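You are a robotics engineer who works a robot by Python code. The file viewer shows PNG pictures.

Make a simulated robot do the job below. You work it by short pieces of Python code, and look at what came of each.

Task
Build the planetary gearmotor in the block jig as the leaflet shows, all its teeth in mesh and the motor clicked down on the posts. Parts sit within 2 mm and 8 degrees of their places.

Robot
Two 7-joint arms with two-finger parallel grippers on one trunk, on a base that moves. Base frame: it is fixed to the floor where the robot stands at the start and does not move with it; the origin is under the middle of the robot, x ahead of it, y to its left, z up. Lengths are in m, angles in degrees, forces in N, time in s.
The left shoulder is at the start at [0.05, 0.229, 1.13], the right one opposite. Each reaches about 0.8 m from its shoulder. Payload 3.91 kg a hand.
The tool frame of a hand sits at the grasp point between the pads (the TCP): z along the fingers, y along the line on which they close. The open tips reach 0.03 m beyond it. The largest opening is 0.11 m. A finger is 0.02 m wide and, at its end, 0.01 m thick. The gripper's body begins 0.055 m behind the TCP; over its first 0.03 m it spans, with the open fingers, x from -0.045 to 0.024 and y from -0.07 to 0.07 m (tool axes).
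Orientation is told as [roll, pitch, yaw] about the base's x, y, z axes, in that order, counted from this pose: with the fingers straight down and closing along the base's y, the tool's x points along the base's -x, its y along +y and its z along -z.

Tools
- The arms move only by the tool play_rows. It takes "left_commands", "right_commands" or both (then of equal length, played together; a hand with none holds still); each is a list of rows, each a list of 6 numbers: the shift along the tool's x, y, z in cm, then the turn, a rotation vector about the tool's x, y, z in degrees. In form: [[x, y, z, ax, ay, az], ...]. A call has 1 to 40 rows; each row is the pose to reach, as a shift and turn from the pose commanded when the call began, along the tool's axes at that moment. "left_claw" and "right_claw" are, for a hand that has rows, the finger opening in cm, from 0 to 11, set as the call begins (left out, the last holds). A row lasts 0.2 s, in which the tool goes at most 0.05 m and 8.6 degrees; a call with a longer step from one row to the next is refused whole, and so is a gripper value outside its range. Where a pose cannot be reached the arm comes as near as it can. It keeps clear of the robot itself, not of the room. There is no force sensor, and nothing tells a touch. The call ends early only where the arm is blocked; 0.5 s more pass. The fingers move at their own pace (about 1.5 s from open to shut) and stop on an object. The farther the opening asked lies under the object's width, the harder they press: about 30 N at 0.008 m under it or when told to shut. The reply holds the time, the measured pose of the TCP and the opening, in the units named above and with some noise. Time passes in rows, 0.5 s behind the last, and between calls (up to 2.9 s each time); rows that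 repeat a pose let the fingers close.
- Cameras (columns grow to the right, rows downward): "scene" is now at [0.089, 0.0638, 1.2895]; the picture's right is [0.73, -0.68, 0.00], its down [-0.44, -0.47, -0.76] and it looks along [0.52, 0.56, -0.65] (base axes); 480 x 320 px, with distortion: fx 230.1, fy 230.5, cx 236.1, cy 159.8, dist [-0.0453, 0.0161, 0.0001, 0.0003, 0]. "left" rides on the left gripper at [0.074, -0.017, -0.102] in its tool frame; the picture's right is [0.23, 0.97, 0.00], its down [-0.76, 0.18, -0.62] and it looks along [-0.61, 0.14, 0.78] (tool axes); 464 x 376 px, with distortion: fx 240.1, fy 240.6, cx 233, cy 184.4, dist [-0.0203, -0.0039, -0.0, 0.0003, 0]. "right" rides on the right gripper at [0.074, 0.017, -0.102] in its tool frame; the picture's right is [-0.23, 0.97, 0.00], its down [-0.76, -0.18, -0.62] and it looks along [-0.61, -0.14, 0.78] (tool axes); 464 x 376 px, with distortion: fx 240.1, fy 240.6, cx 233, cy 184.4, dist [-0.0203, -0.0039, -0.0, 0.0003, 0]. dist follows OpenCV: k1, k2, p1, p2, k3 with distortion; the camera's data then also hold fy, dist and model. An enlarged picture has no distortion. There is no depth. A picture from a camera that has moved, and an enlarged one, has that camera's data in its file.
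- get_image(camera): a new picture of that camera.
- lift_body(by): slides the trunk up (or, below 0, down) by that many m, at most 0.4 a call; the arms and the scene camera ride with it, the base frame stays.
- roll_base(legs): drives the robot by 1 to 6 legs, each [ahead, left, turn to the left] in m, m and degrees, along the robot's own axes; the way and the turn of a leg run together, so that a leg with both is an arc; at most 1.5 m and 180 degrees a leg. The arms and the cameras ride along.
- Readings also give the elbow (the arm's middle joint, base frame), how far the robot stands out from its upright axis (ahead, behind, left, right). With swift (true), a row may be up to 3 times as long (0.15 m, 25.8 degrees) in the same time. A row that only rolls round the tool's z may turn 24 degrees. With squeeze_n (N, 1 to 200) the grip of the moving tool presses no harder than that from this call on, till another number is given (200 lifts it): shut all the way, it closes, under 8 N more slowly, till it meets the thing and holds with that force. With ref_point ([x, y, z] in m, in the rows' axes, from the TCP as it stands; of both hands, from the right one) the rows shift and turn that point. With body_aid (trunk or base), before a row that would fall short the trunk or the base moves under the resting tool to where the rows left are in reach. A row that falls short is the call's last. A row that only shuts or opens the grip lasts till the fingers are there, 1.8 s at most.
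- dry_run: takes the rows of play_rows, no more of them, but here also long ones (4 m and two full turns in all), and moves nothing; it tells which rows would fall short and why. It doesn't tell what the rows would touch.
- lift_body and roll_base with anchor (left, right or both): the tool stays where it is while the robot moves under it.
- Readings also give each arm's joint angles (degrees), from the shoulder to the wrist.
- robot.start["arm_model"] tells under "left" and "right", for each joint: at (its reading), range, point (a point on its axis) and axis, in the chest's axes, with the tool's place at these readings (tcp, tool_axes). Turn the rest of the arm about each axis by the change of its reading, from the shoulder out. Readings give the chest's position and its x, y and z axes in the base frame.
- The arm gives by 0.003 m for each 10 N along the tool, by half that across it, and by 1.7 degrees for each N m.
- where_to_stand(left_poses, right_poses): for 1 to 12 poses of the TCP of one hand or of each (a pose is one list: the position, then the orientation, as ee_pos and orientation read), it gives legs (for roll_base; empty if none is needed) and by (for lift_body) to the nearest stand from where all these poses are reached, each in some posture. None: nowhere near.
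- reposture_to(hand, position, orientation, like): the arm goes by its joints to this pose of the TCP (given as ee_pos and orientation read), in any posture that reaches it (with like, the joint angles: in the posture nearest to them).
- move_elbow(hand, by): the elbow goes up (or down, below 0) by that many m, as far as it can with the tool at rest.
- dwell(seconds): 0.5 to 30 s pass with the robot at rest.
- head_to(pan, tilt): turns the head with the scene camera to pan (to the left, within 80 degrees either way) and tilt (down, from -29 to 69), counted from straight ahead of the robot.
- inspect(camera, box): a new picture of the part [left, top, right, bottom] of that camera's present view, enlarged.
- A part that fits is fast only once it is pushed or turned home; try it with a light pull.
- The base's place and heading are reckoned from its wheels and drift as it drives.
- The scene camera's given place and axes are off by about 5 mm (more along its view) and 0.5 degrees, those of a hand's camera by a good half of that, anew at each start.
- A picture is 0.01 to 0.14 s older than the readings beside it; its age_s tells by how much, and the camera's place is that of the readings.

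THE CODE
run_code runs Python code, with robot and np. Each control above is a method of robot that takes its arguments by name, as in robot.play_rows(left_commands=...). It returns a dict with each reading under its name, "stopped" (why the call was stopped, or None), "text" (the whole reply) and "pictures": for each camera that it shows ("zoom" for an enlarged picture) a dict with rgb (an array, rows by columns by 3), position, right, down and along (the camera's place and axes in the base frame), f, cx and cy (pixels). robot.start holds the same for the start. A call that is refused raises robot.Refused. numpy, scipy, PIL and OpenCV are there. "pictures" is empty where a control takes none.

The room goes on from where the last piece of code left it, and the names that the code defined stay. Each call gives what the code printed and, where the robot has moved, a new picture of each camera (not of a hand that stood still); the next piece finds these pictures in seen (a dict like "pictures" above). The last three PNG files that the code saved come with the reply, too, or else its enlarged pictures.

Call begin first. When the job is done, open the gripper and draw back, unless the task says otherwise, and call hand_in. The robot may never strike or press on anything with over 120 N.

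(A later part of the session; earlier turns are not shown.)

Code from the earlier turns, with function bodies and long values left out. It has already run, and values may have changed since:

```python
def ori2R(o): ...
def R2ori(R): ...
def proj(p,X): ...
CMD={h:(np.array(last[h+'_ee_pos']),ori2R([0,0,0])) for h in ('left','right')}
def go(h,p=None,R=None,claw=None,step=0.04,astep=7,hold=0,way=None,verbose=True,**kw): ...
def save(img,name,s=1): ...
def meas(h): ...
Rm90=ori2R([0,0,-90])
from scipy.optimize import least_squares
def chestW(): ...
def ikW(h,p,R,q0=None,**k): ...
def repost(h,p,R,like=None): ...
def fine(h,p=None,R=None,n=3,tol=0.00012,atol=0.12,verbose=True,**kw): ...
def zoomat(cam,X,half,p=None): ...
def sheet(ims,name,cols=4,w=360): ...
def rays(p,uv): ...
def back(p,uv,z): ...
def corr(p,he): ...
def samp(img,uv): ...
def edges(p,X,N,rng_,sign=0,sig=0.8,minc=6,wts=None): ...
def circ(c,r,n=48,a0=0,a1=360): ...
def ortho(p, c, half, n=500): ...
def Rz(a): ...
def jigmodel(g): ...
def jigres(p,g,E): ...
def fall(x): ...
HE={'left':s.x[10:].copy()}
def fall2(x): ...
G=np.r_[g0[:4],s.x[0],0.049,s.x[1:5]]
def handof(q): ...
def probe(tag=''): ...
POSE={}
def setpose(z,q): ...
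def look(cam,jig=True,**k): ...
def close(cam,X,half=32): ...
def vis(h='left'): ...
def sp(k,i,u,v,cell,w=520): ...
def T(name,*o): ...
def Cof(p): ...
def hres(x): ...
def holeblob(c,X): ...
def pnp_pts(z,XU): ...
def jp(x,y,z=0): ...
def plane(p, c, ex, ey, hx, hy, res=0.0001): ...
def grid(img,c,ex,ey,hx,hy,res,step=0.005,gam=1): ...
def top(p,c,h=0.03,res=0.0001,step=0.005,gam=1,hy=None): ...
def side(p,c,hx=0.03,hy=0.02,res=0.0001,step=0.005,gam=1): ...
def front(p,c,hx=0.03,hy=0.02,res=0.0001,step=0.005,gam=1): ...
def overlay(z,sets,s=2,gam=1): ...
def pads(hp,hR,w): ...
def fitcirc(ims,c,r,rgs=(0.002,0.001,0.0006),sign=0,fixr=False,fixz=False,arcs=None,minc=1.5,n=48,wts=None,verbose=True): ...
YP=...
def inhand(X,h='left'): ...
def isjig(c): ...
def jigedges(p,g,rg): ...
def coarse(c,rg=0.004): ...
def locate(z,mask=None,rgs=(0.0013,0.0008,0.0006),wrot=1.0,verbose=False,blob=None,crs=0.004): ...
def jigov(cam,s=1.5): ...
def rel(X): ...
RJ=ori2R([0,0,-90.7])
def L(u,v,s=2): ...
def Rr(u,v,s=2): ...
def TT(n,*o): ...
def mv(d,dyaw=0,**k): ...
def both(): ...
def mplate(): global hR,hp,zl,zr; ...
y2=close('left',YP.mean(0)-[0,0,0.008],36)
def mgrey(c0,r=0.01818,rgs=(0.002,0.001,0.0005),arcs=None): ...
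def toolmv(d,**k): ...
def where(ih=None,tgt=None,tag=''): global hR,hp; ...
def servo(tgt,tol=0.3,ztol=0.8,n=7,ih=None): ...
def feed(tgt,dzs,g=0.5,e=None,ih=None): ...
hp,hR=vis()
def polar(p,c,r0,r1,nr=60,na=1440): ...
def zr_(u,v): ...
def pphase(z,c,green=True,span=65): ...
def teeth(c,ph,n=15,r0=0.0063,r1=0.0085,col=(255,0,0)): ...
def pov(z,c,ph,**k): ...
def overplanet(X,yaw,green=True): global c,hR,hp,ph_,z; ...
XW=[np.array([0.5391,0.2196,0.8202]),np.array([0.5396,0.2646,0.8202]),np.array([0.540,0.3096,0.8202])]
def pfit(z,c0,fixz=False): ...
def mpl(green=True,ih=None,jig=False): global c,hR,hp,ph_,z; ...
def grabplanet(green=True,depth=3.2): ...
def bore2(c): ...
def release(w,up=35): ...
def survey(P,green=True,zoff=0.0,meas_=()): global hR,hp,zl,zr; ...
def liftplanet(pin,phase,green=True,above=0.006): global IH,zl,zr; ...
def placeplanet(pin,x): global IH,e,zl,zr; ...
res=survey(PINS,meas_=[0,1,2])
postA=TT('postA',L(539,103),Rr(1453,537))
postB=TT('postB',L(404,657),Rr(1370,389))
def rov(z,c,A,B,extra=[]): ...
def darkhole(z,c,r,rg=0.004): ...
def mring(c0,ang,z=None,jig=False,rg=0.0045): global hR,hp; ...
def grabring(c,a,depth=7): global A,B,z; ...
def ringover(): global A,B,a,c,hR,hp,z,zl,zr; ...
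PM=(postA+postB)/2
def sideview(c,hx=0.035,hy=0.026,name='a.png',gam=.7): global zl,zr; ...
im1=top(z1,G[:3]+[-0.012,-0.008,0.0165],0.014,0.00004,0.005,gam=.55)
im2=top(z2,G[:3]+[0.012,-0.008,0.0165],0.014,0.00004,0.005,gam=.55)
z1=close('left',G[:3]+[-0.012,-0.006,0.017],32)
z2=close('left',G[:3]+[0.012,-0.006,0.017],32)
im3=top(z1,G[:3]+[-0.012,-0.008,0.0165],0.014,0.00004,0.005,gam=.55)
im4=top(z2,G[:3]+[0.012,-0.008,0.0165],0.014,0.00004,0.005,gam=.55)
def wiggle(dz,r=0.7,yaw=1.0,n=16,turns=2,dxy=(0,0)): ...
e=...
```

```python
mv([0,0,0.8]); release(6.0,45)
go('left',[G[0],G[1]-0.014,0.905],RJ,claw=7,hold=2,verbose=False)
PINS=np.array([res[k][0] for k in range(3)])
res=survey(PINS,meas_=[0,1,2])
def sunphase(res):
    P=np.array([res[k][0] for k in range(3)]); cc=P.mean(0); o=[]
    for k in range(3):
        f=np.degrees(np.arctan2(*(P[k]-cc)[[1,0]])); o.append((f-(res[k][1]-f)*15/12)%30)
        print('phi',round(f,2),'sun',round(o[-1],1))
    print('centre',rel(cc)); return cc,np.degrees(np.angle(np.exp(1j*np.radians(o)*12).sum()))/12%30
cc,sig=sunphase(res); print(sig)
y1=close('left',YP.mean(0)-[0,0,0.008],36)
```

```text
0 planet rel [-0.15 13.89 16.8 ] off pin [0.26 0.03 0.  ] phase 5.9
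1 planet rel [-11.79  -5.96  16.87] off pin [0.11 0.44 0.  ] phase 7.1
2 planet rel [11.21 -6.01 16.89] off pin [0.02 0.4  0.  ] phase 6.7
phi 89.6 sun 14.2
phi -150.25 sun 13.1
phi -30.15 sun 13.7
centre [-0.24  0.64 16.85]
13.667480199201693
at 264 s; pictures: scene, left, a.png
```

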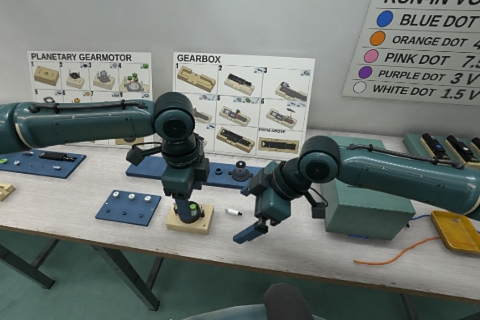

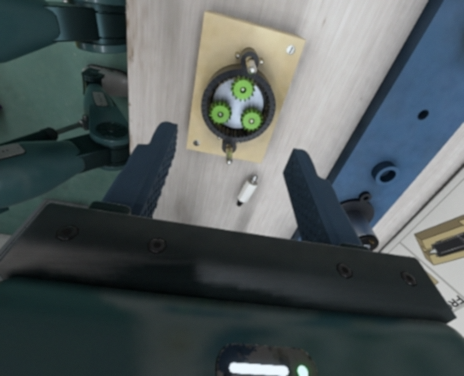

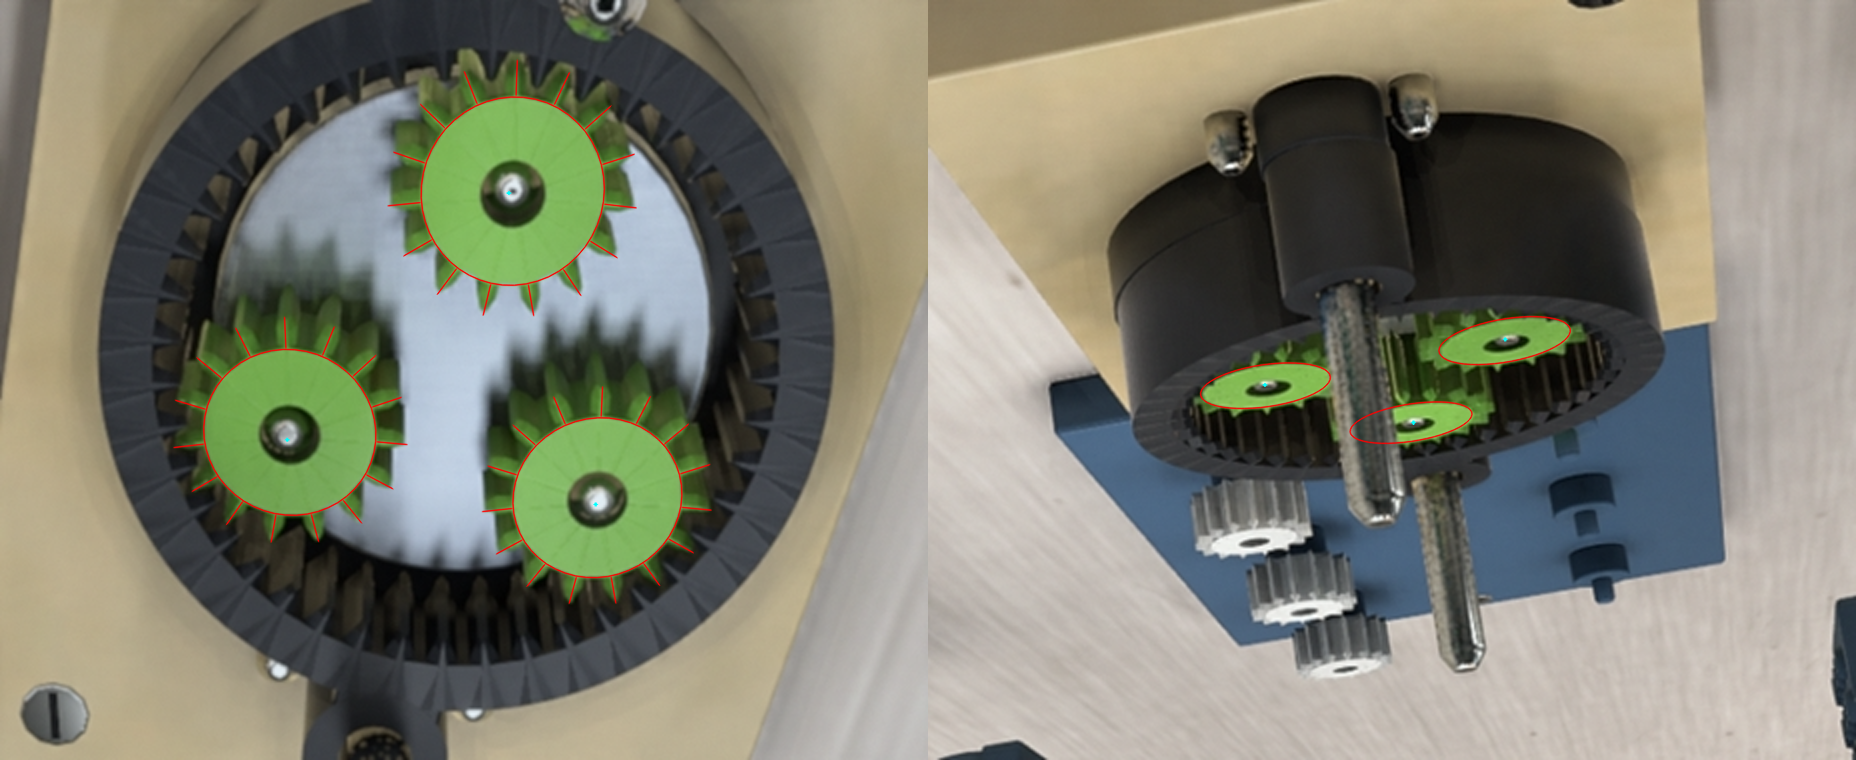

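```python
xy_=fitcirc([y2],np.array([0.663,0.1845,0.8285]),0.0182,rgs=(0.002,0.001,0.0005),fixr=True)
Ry_=ori2R([0,0,-117.5])
go('left',way=[([G[0],G[1],0.92],RJ),([xy_[0],xy_[1],0.91],Ry_),([xy_[0],xy_[1],0.868],Ry_)],claw=4.8,step=0.025,hold=1)
def myel(c0,rgs=(0.003,0.0012,0.0005),arcs=None,jig=False):
    global hp,hR
    look('left',jig=jig); hp,hR=vis(); z=close('left',c0,45)
    x=fitcirc([z],c0,0.0182,rgs=rgs,fixr=True,arcs=arcs,verbose=False); 
    print('disc',np.round(x[:3]*1000,1),'in hand',np.round(inhand(x[:3])*1000,2)); return z,x
z,x=myel(xy_[:3])
save(overlay(z,[(circ(x[:3],x[3])[0],(255,0,0),True)]+pads(hp,hR,0.048)),'a.png')
```

```text
circ [662.11 183.7  829.74] rel [157.51  88.31   4.36] r 18.2 res 0.016 38
left t 266.9 pos [0.6613 0.1841 0.8668] err mm [-0.8  0.3 -1.2] rot [0.41 0.35 0.2 ] w 0.0475
disc [663.8 185.5 831.8] in hand [ 3.31  2.85 35.93]
at 267 s; pictures: scene, left, a.png
```

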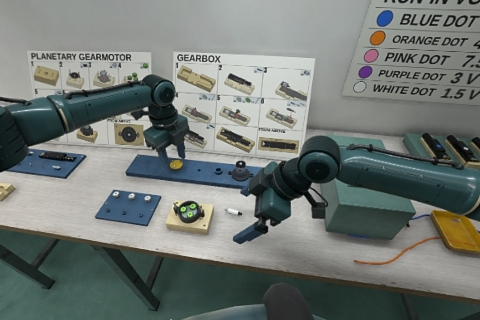

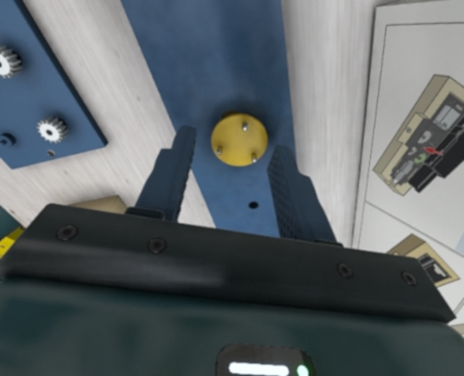

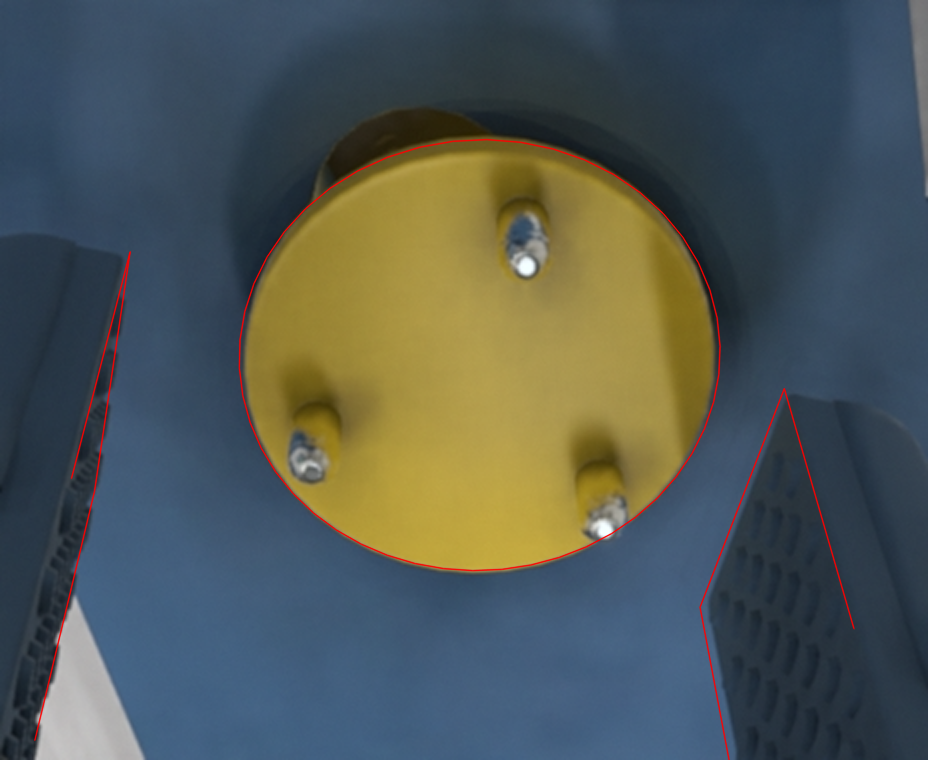

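```python
def pins3(z,uvs,z0):
    P=back(z,[((u+.5)/2-.5,(v+.5)/2-.5) for u,v in uvs],z0); k=0.01335/np.linalg.norm(P-P.mean(0),axis=1).mean(); o=z['position']; return o+(P-o)*k
P=pins3(z,[(526,266),(309,463),(603,528)],0.836); cy=P.mean(0)-[0,0,0.0076]; print(cy,inhand(cy)*1000)
FAR=[[(140,345)]]
x=fitcirc([z],cy,0.0182,rgs=(0.0006,0.0004),fixr=True,arcs=FAR); print(inhand(x[:3])*1000)
toolmv(inhand((x[:3]+cy)/2)*1000-[0,0,27.3],hold=1)
look('left',jig=False); hp,hR=vis(); z,x=myel(hp+hR@[0,0,0.027],rgs=(0.002,0.001,0.0005),arcs=FAR)
save(overlay(z,[(circ(x[:3],x[3])[0],(255,0,0),True)]+pads(hp,hR,0.048)),'a.png')
```

```text
[0.6632 0.1831 0.828 ] [ 0.9649  3.427  39.7913]
circ [663.28 183.32 828.72] rel [158.69  87.93   3.34] r 18.2 res 0.025 27
[ 1.1648  3.421  39.0308]
disc [663.7 183.2 828.6] in hand [-1.25 -0.79 27.64]
at 268 s; pictures: scene, left, a.png
```

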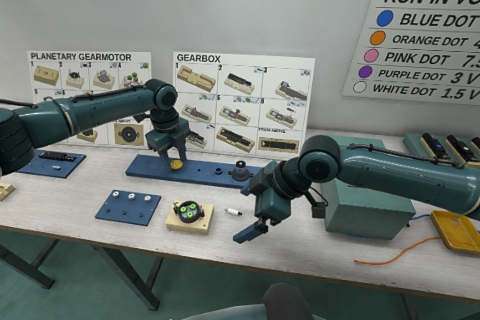

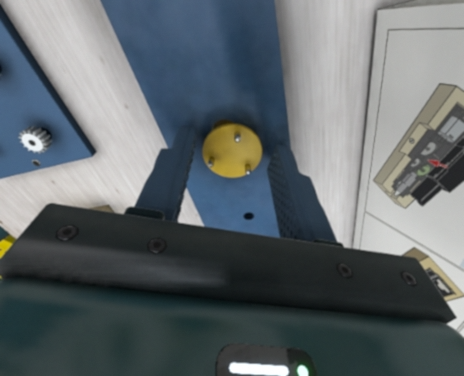

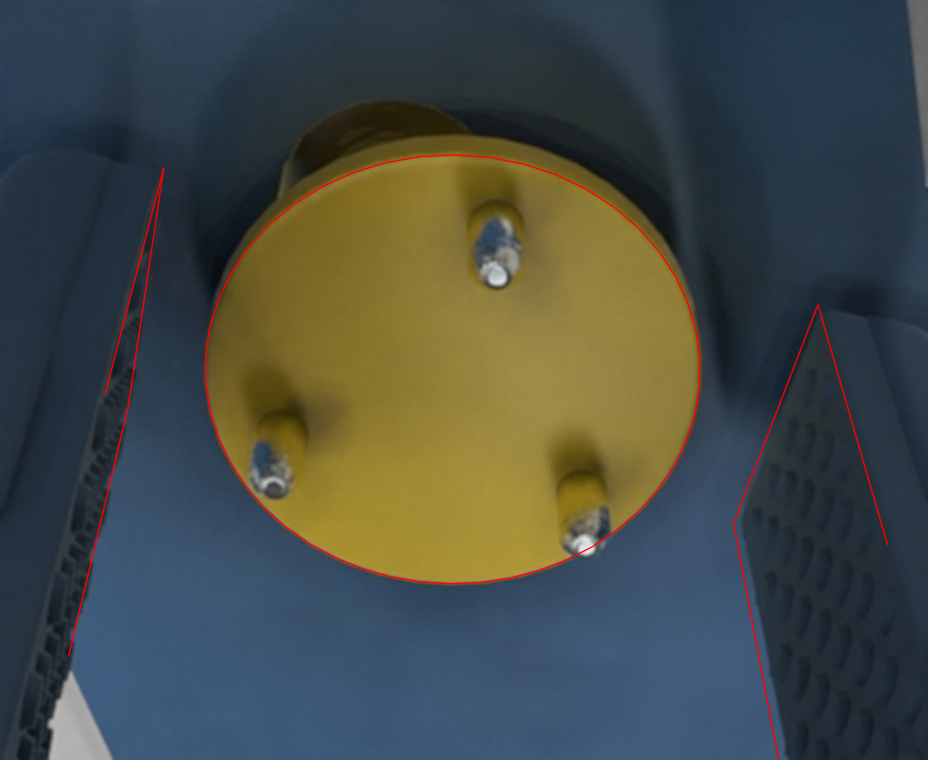

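```python
toolmv([-0.7,-0.6,1.0])
look('left',jig=False); hp,hR=vis(); z,x=myel(hp+hR@[0,0,0.027],rgs=(0.002,0.001,0.0005),arcs=FAR)
ih=inhand(x[:3])*1000
if ih[2]>27.2 or abs(ih[1])>0.7:
    toolmv([0,0.6*ih[1],0.6*(ih[2]-26.5)]); look('left',jig=False); hp,hR=vis(); z,x=myel(hp+hR@[0,0,0.027],rgs=(0.002,0.001,0.0005),arcs=FAR)
IHy=inhand(x[:3]); IHy[1]=0.0001
go('left',claw=0,squeeze_n=18,hold=3)
mv([0,0,25],step=0.005)
look('left',jig=False); hp,hR=vis(); z,x=myel(hp+hR@IHy,rgs=(0.0008,0.0005),arcs=[[(195,300),(30,110)]])
save(overlay(z,[(circ(x[:3],x[3])[0],(255,0,0),True)]),'a.png')
```

```text
disc [663.5 183.3 827.9] in hand [ 0.09 -0.6  26.75]
left t 269.8 pos [0.6649 0.1831 0.855 ] err mm [0.1 0.3 0.1] rot [0.32 0.4  0.2 ] w 0.0354
disc [664.8 183.  853.1] in hand [ 0.14 -0.03 26.53]
at 271 s; pictures: scene, left, a.png
```

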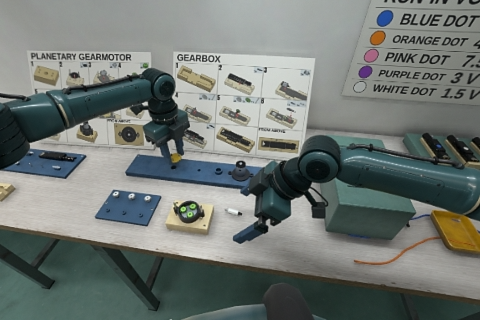

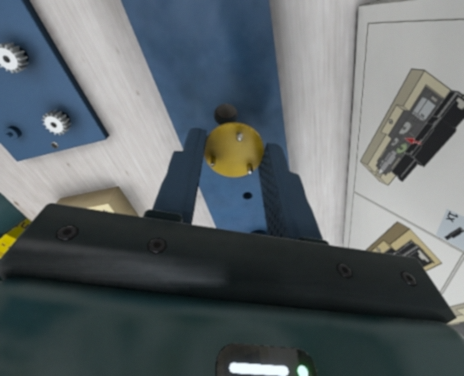

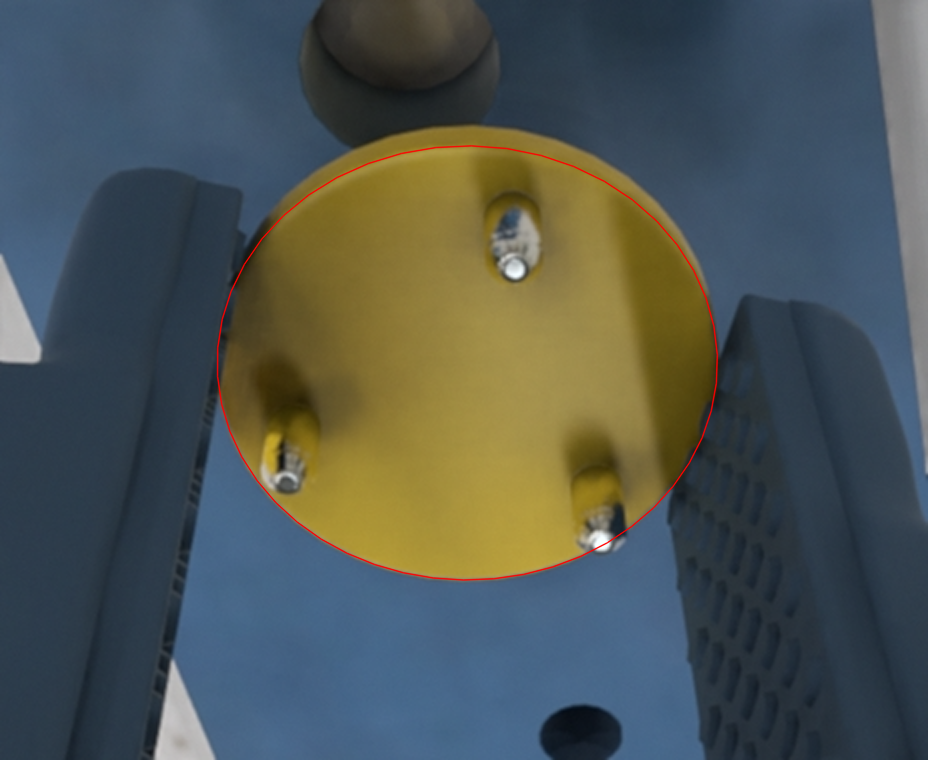

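```python
IHy=inhand(x[:3]); p=CMD['left'][0]
go('left',way=[([p[0],p[1],0.93],CMD['left'][1]),([cc[0],cc[1]-0.0007,0.93],Rm90),([cc[0],cc[1]-0.0007,0.909],Rm90)],step=0.02,hold=1)
both(); hp,hR=vis(); c0=hp+hR@IHy
zl=close('left',c0,42); zr=close('right',c0-[0,0,0.008],32)
print(rel(c0),R2ori(hR),POSE['left']['q'],POSE['right']['q'])
save(np.hstack([overlay(zl,[],gam=.8),overlay(zr,[],gam=.8)]),'b.png')
save(side(zr,c0-[0,0,0.005],0.02,0.013,0.00003,0.002,gam=.7),'a.png')
```

```text
left t 274.7 pos [0.5045 0.0938 0.9096] err mm [ 0.1 -1.5  0.6] rot [ 0.2  0.2 -0.2] w 0.0354
[ 0.15  1.01 57.96] [ -0.2584   0.3059 -90.1616] (0.034, [17, 17, 24, 3, 1, 13, 0]) (0.021, [19, 24, 2, 24, 0, 0, 12])
at 275 s; pictures: scene, left, b.png, a.png
```

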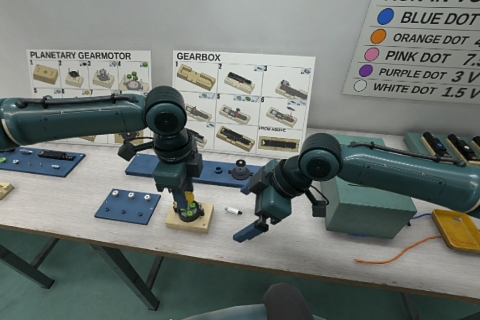

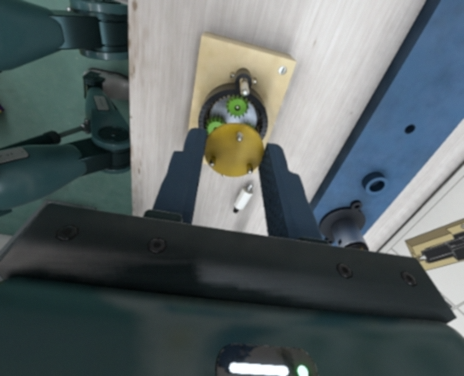

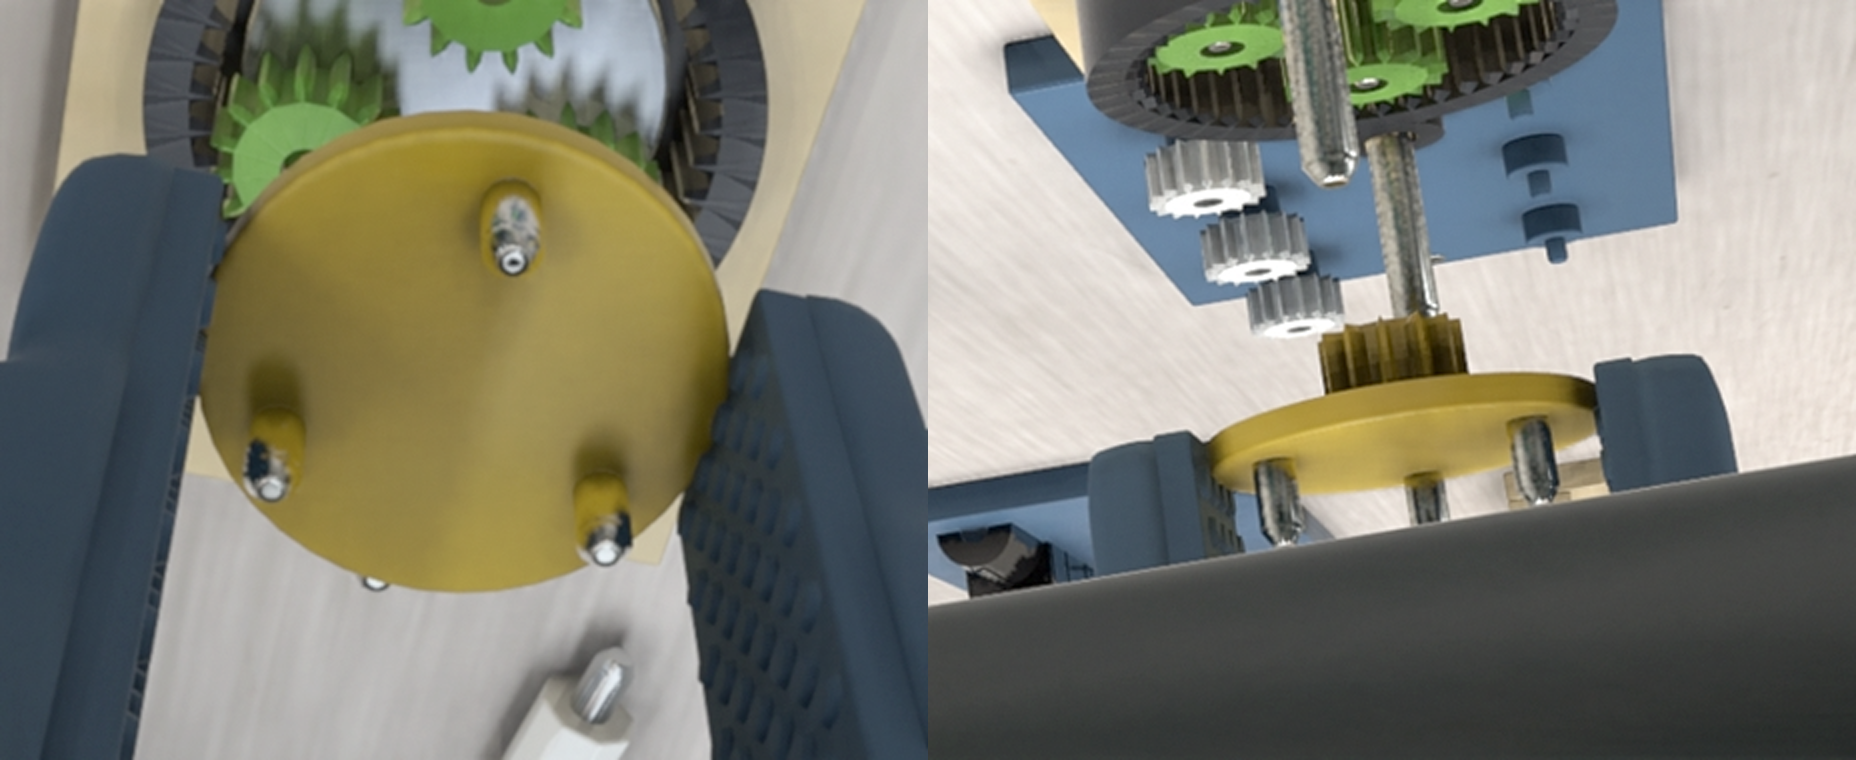

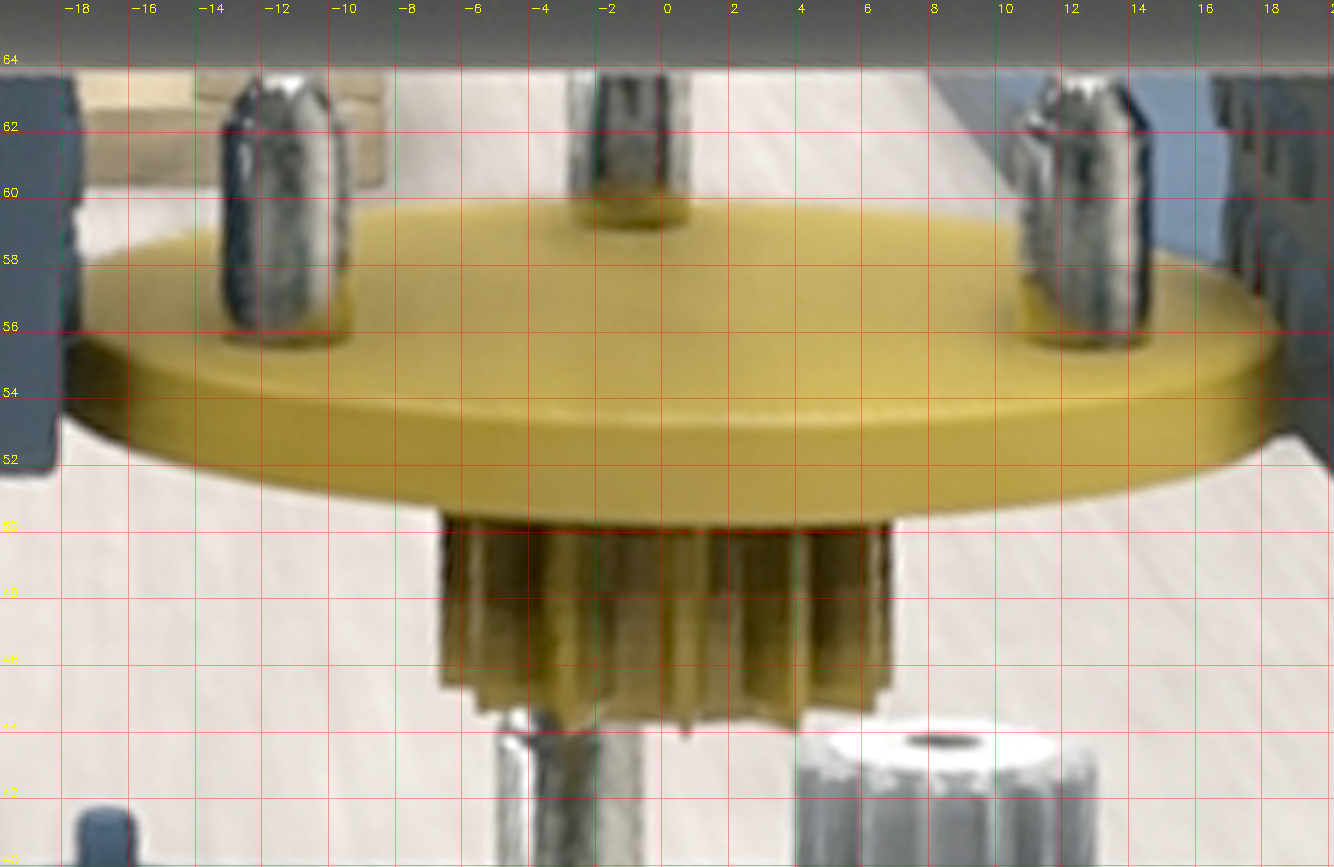

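```python
print(rel(zr['position']), 'XW0 pix',proj(zr,XW[0])*2+.5+[928,0],'postB',proj(zr,postB)*2+.5+[928,0],'PINS',proj(zr,np.array([res[k][0] for k in range(3)]))*2+.5+[928,0])
pp=np.array([TT('p210',L(270,488),Rr(1542,501)),TT('p330',L(605,551),Rr(1286,543))])
ARC=[[(-60,-25),(30,150),(205,310)],[(25,60),(120,155),(200,340)]]
x=fitcirc([zl,zr],c0-[0,0.0006,0.0012],0.0182,rgs=(0.0007,0.0005),arcs=[[(205,335)],[(25,155),(200,340)]],minc=1.0)
print(inhand(x[:3])*1000)
P=pins3(zl,[(513,262),(270,488),(605,551)],x[2]+0.0076); print(rel(P.mean(0)),np.degrees(np.arctan2(*(P-P.mean(0))[:,[1,0]].T)))
camang=np.degrees(np.arctan2(*(zr['position']-x[:3])[[1,0]])); print(camang,(camang+4.8)%30)
save(np.hstack([overlay(z,[(circ(x[:3],x[3])[0],(255,0,0),True),(np.array([postA,postB,XW[0]]),(0,255,255),None)]) for z in(zl,zr)]),'b.png')
```

```text
[ -24.08 -257.    103.05] XW0 pix [[1206.0827  201.7077]] postB [[1334.5571  179.5238]] PINS [[1364.109    82.8678]
 [1457.3802    1.1174]
 [1219.0271   46.1244]]
p210 rel [-11.61  -6.25  64.59] hand [ -7.12 -11.8   19.92] [0.16 0.16]
p330 rel [11.69 -6.18 64.63] hand [-6.97 11.49 19.77] [0.17 0.17]
circ [504.87  95.68 882.17] rel [ 0.28  0.29 56.8 ] r 18.24 res 0.045 52
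[-0.5875  0.104  27.6887]
[ 0.22  0.7  65.07] [  89.3063 -150.3937  -29.9113]
-95.40737843028947 29.392621569710528
at 275 s; pictures: b.png
```

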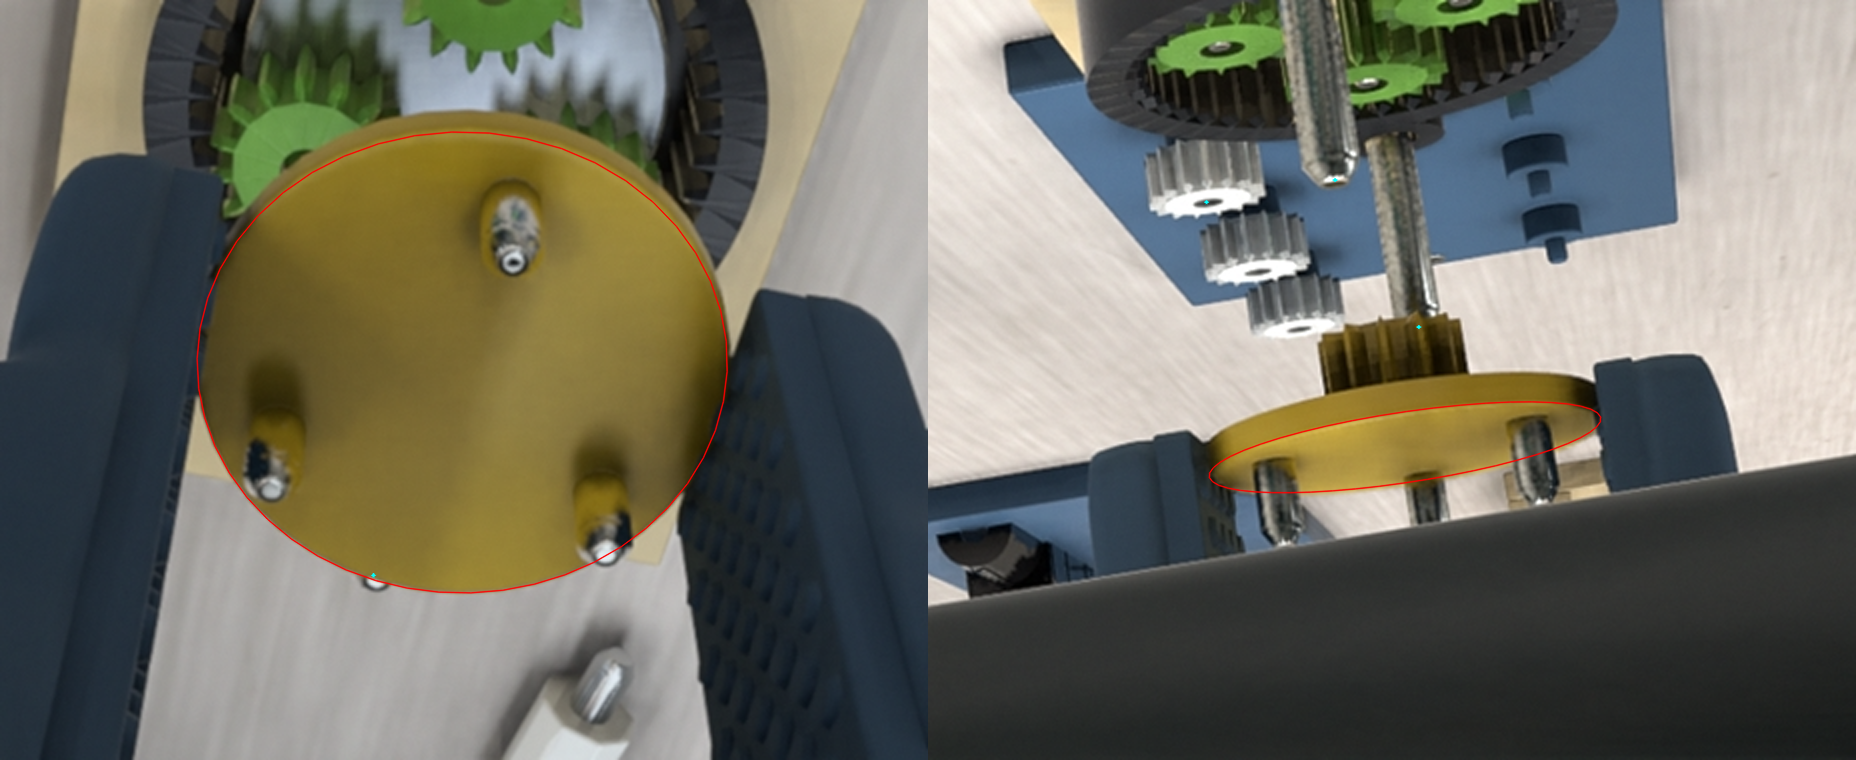

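```python
IH=np.array([-0.00055,0.0001,0.0276+0.0114]); TG=G[:3]+np.array([-0.25,0.5,16.85])/1000
mv([0,0,-18],14.3,step=0.008)
e=servo(TG+[0,0,0.0012],tol=0.4,n=5)
wiggle(-e[2]-1.2-2.5,r=0.5,yaw=2.0,dxy=-0.4*e[:2]); e=where(None,TG)
sideview(G[:3]+[0,0,0.022])
```

```text
off [0.82 0.17 9.22] ori [ -0.56   0.15 -75.78] cmd-vis [-1.  -1.2 -0.7] 0.049
 off [0.75 0.09 0.1 ] ori [ -0.44  -0.08 -75.92] cmd-vis [-1.2 -1.4 -0.8] 0.057
 off [ 0.3  -0.22  0.02] ori [ -1.47  -0.05 -76.05] cmd-vis [-1.9 -1.3 -0.7] 0.055
 off [ 0.31 -0.16 -2.14] ori [ -0.79  -0.05 -75.74] cmd-vis [-1.6 -1.1 -1.1] 0.049
at 281 s; pictures: scene, left, a.png
```

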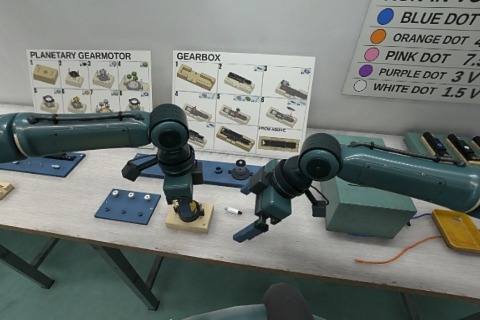

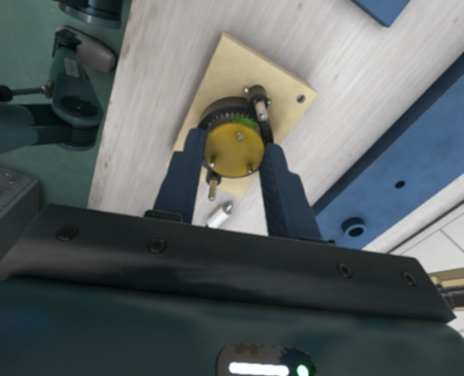

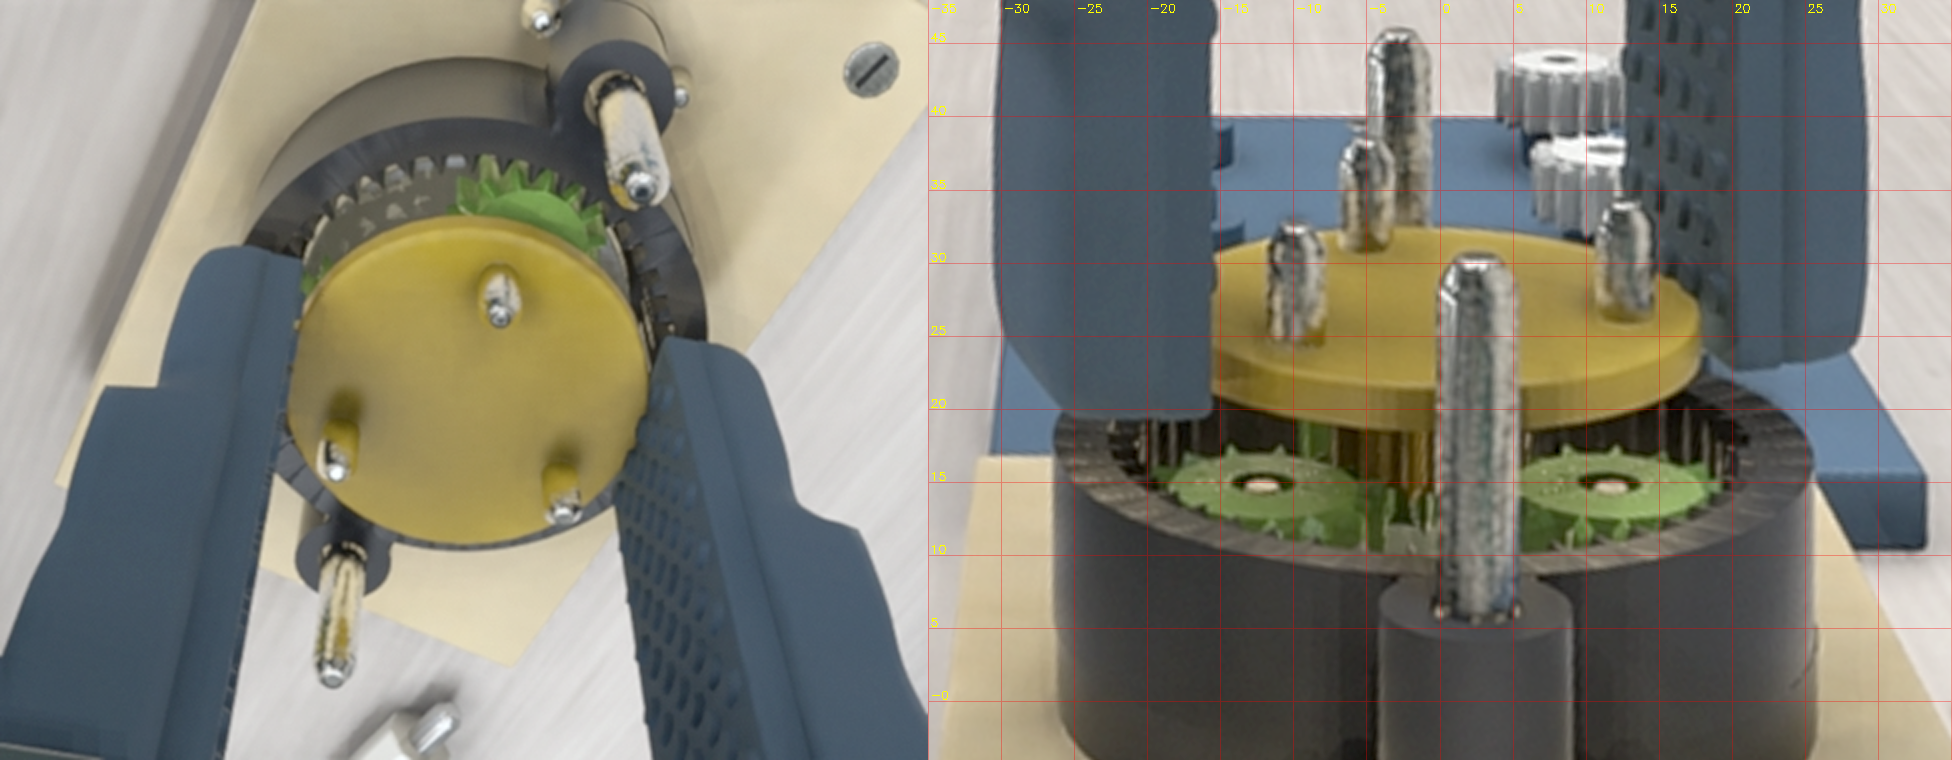

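```python
def rob(r,c=0.1): return np.sign(r)*c*np.sqrt(np.log1p((r/c)**2))
def locate(z,mask=None,rgs=(0.0013,0.0008,0.0006),wrot=1.5,verbose=False,blob=None,crs=0.004):
    c=corr(z,HE[z['cam']]); d=coarse(c,crs)
    x=np.r_[-Cof(c).T@d,0,0,0]
    for rg in rgs:
        E=jigedges(corr(c,x),G,rg); E[4]=E[4][:0]
        s=least_squares(lambda x:np.r_[rob(jigres(corr(c,x),G,E)),x[:3]*1000*0.03,x[3:]*57.3*wrot],x,x_scale=1e-3); x=s.x
    q=corr(c,x); q['q']=(round(float(np.median(np.abs(s.fun))),3),[len(e) for e in E]); q['E']=E
    if verbose: print('locate',z['cam'],q['q'],np.round(d*1000,1),np.round(x*[1000,1000,1000,57.3,57.3,57.3],2))
    return q
e=where(None,TG); print(POSE['left']['q'],R2ori(meas('left')[1]))
save(jigov('left',2),'b.png')
wiggle(-2.5,r=0.5,yaw=2.5); e=where(None,TG)
sideview(G[:3]+[0,0,0.022])
```

```text
off [ 0.15 -0.21 -2.14] ori [ -0.07   0.08 -75.67] cmd-vis [-0.9 -0.9 -1.1] 0.056
(0.056, [16, 24, 24, 12, 0, 14, 0]) [  0.    0.3 -75.6]
 off [-1.19  0.08 -5.94] ori [ -0.03   0.23 -75.7 ] cmd-vis [ 0.4 -1.1  0.2] 0.044
at 284 s; pictures: scene, b.png, a.png
```

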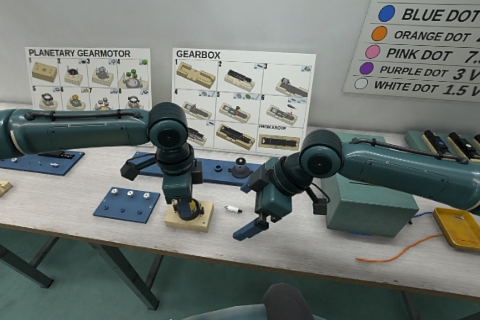

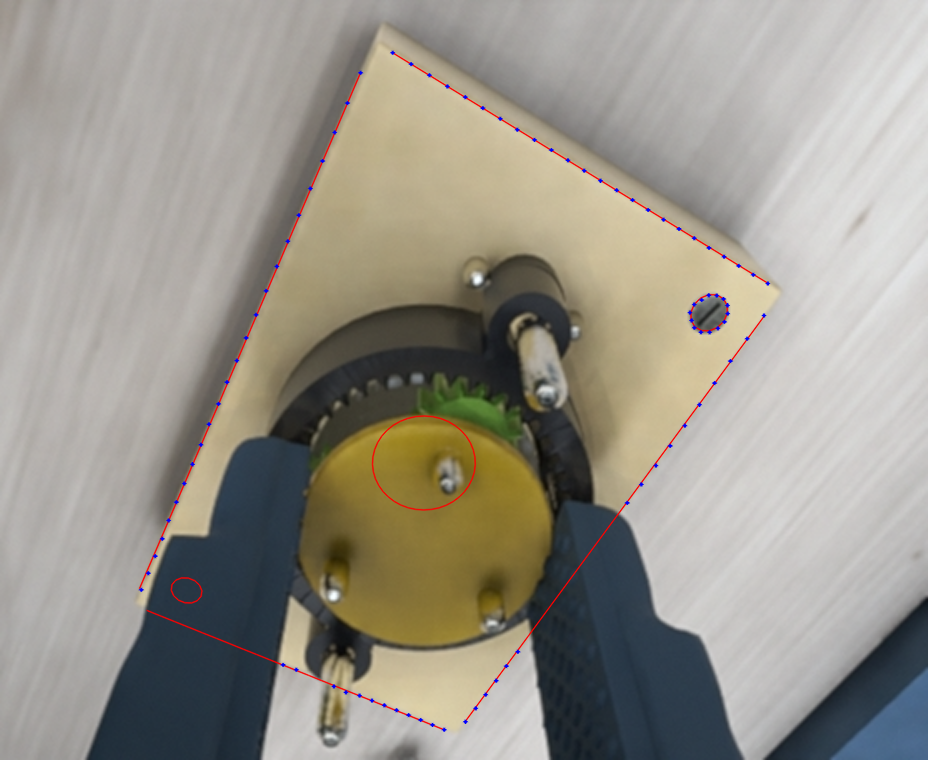

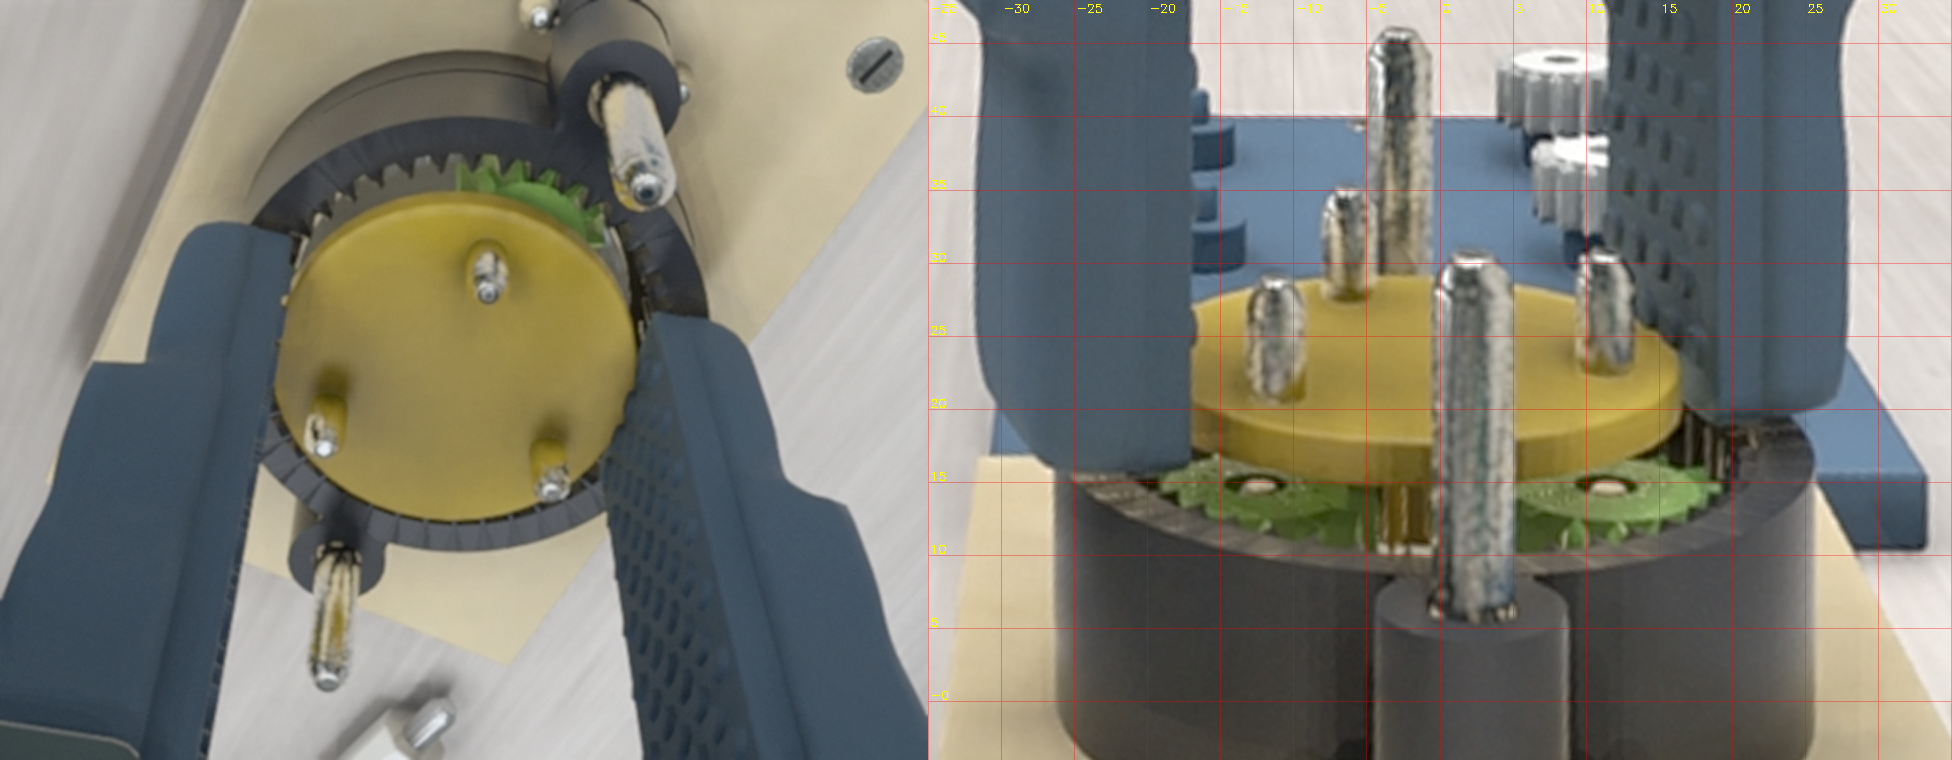

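```python
mv([0.9,0,-0.5],-10.9,astep=2.5); e=where(None,TG)
for k in range(3):
    e=feed(TG,[-1.0],e=e,g=0.5)
    if (CMD['left'][0]-hp)[2]<-0.0017: break
sideview(G[:3]+[0,0,0.022])
```

```text
off [-0.47 -0.27 -5.06] ori [ -0.09   0.25 -86.43] cmd-vis [ 0.5 -0.7 -1.2] 0.031
feed off [ 0.31  0.8  -5.99] ori [ -0.03   0.22 -86.4 ] cmd-vis [-0.1 -1.7 -1.2] 0.032
feed off [ 0.51 -0.04 -6.2 ] ori [ -0.02   0.19 -86.36] cmd-vis [-0.4 -1.2 -2. ] 0.032
at 286 s; pictures: scene, left, a.png
```

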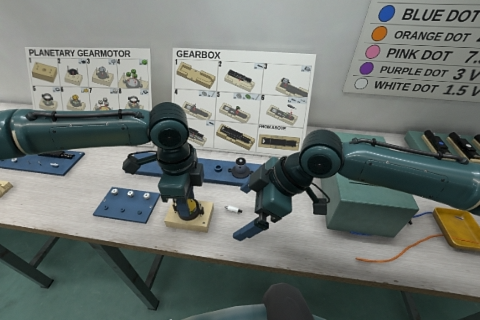

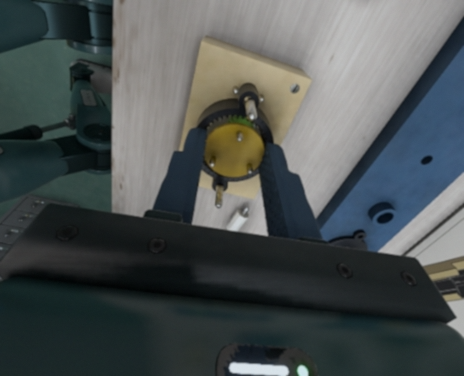

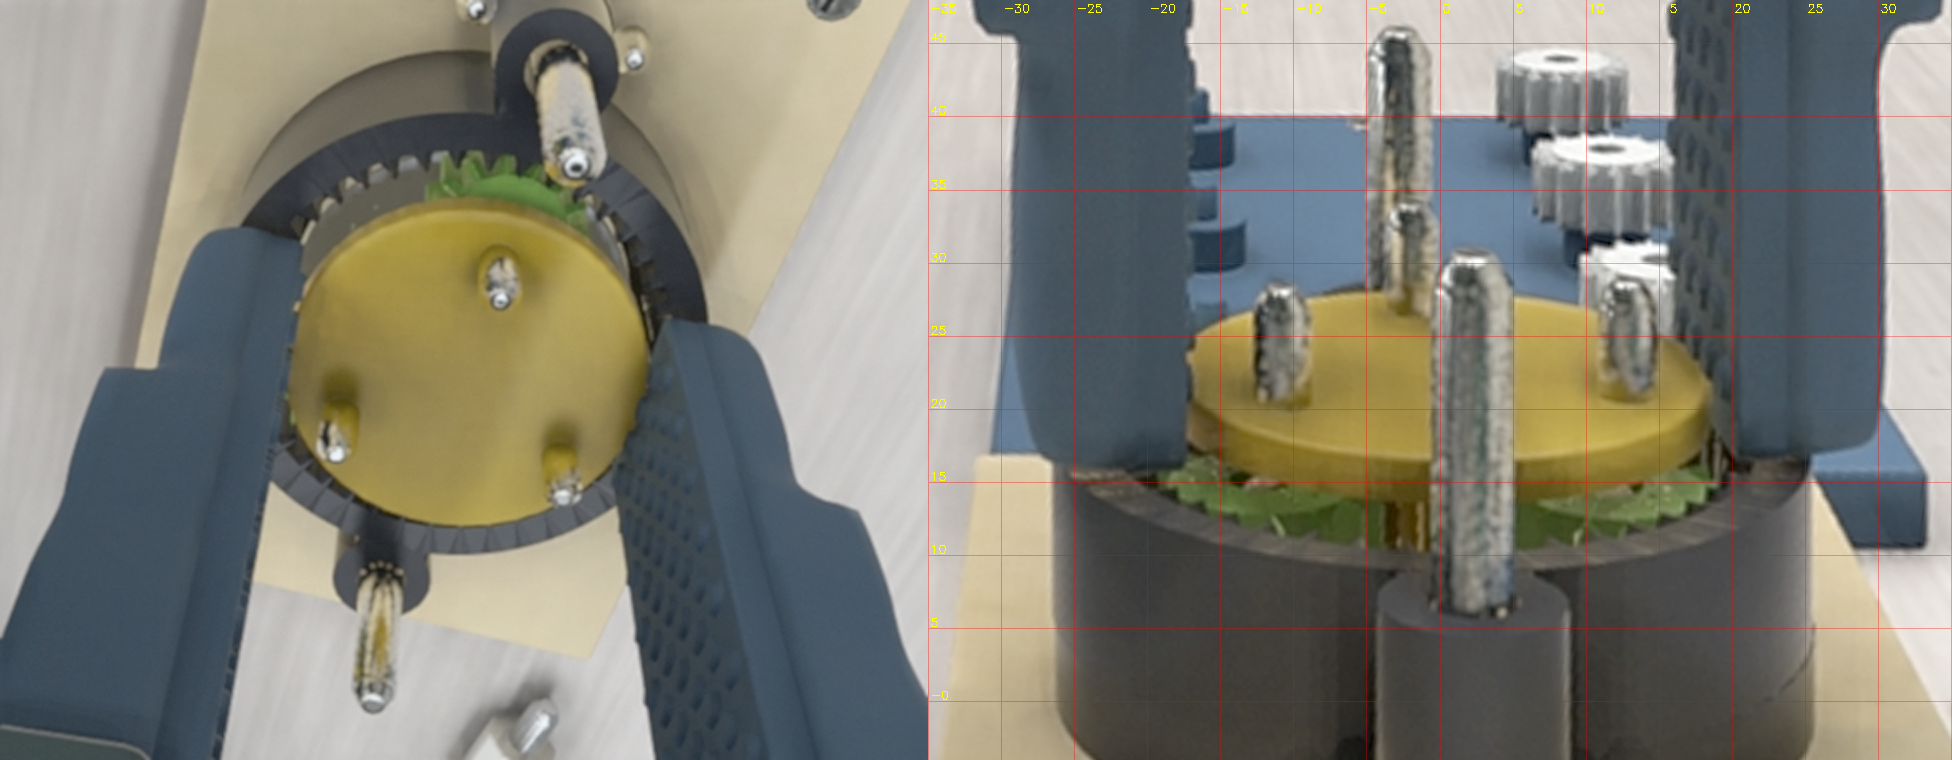

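```python
wiggle(-0.8,r=0.4,yaw=1.5,n=10,dxy=(-0.3,0.1)); e=where(None,TG)
sideview(G[:3]+[0,0,0.022])
```

```text
off [-0.17 -0.35 -6.85] ori [  0.08   0.08 -86.8 ] cmd-vis [ 0.  -0.9 -2.2] 0.035
at 288 s; pictures: scene, a.png
```

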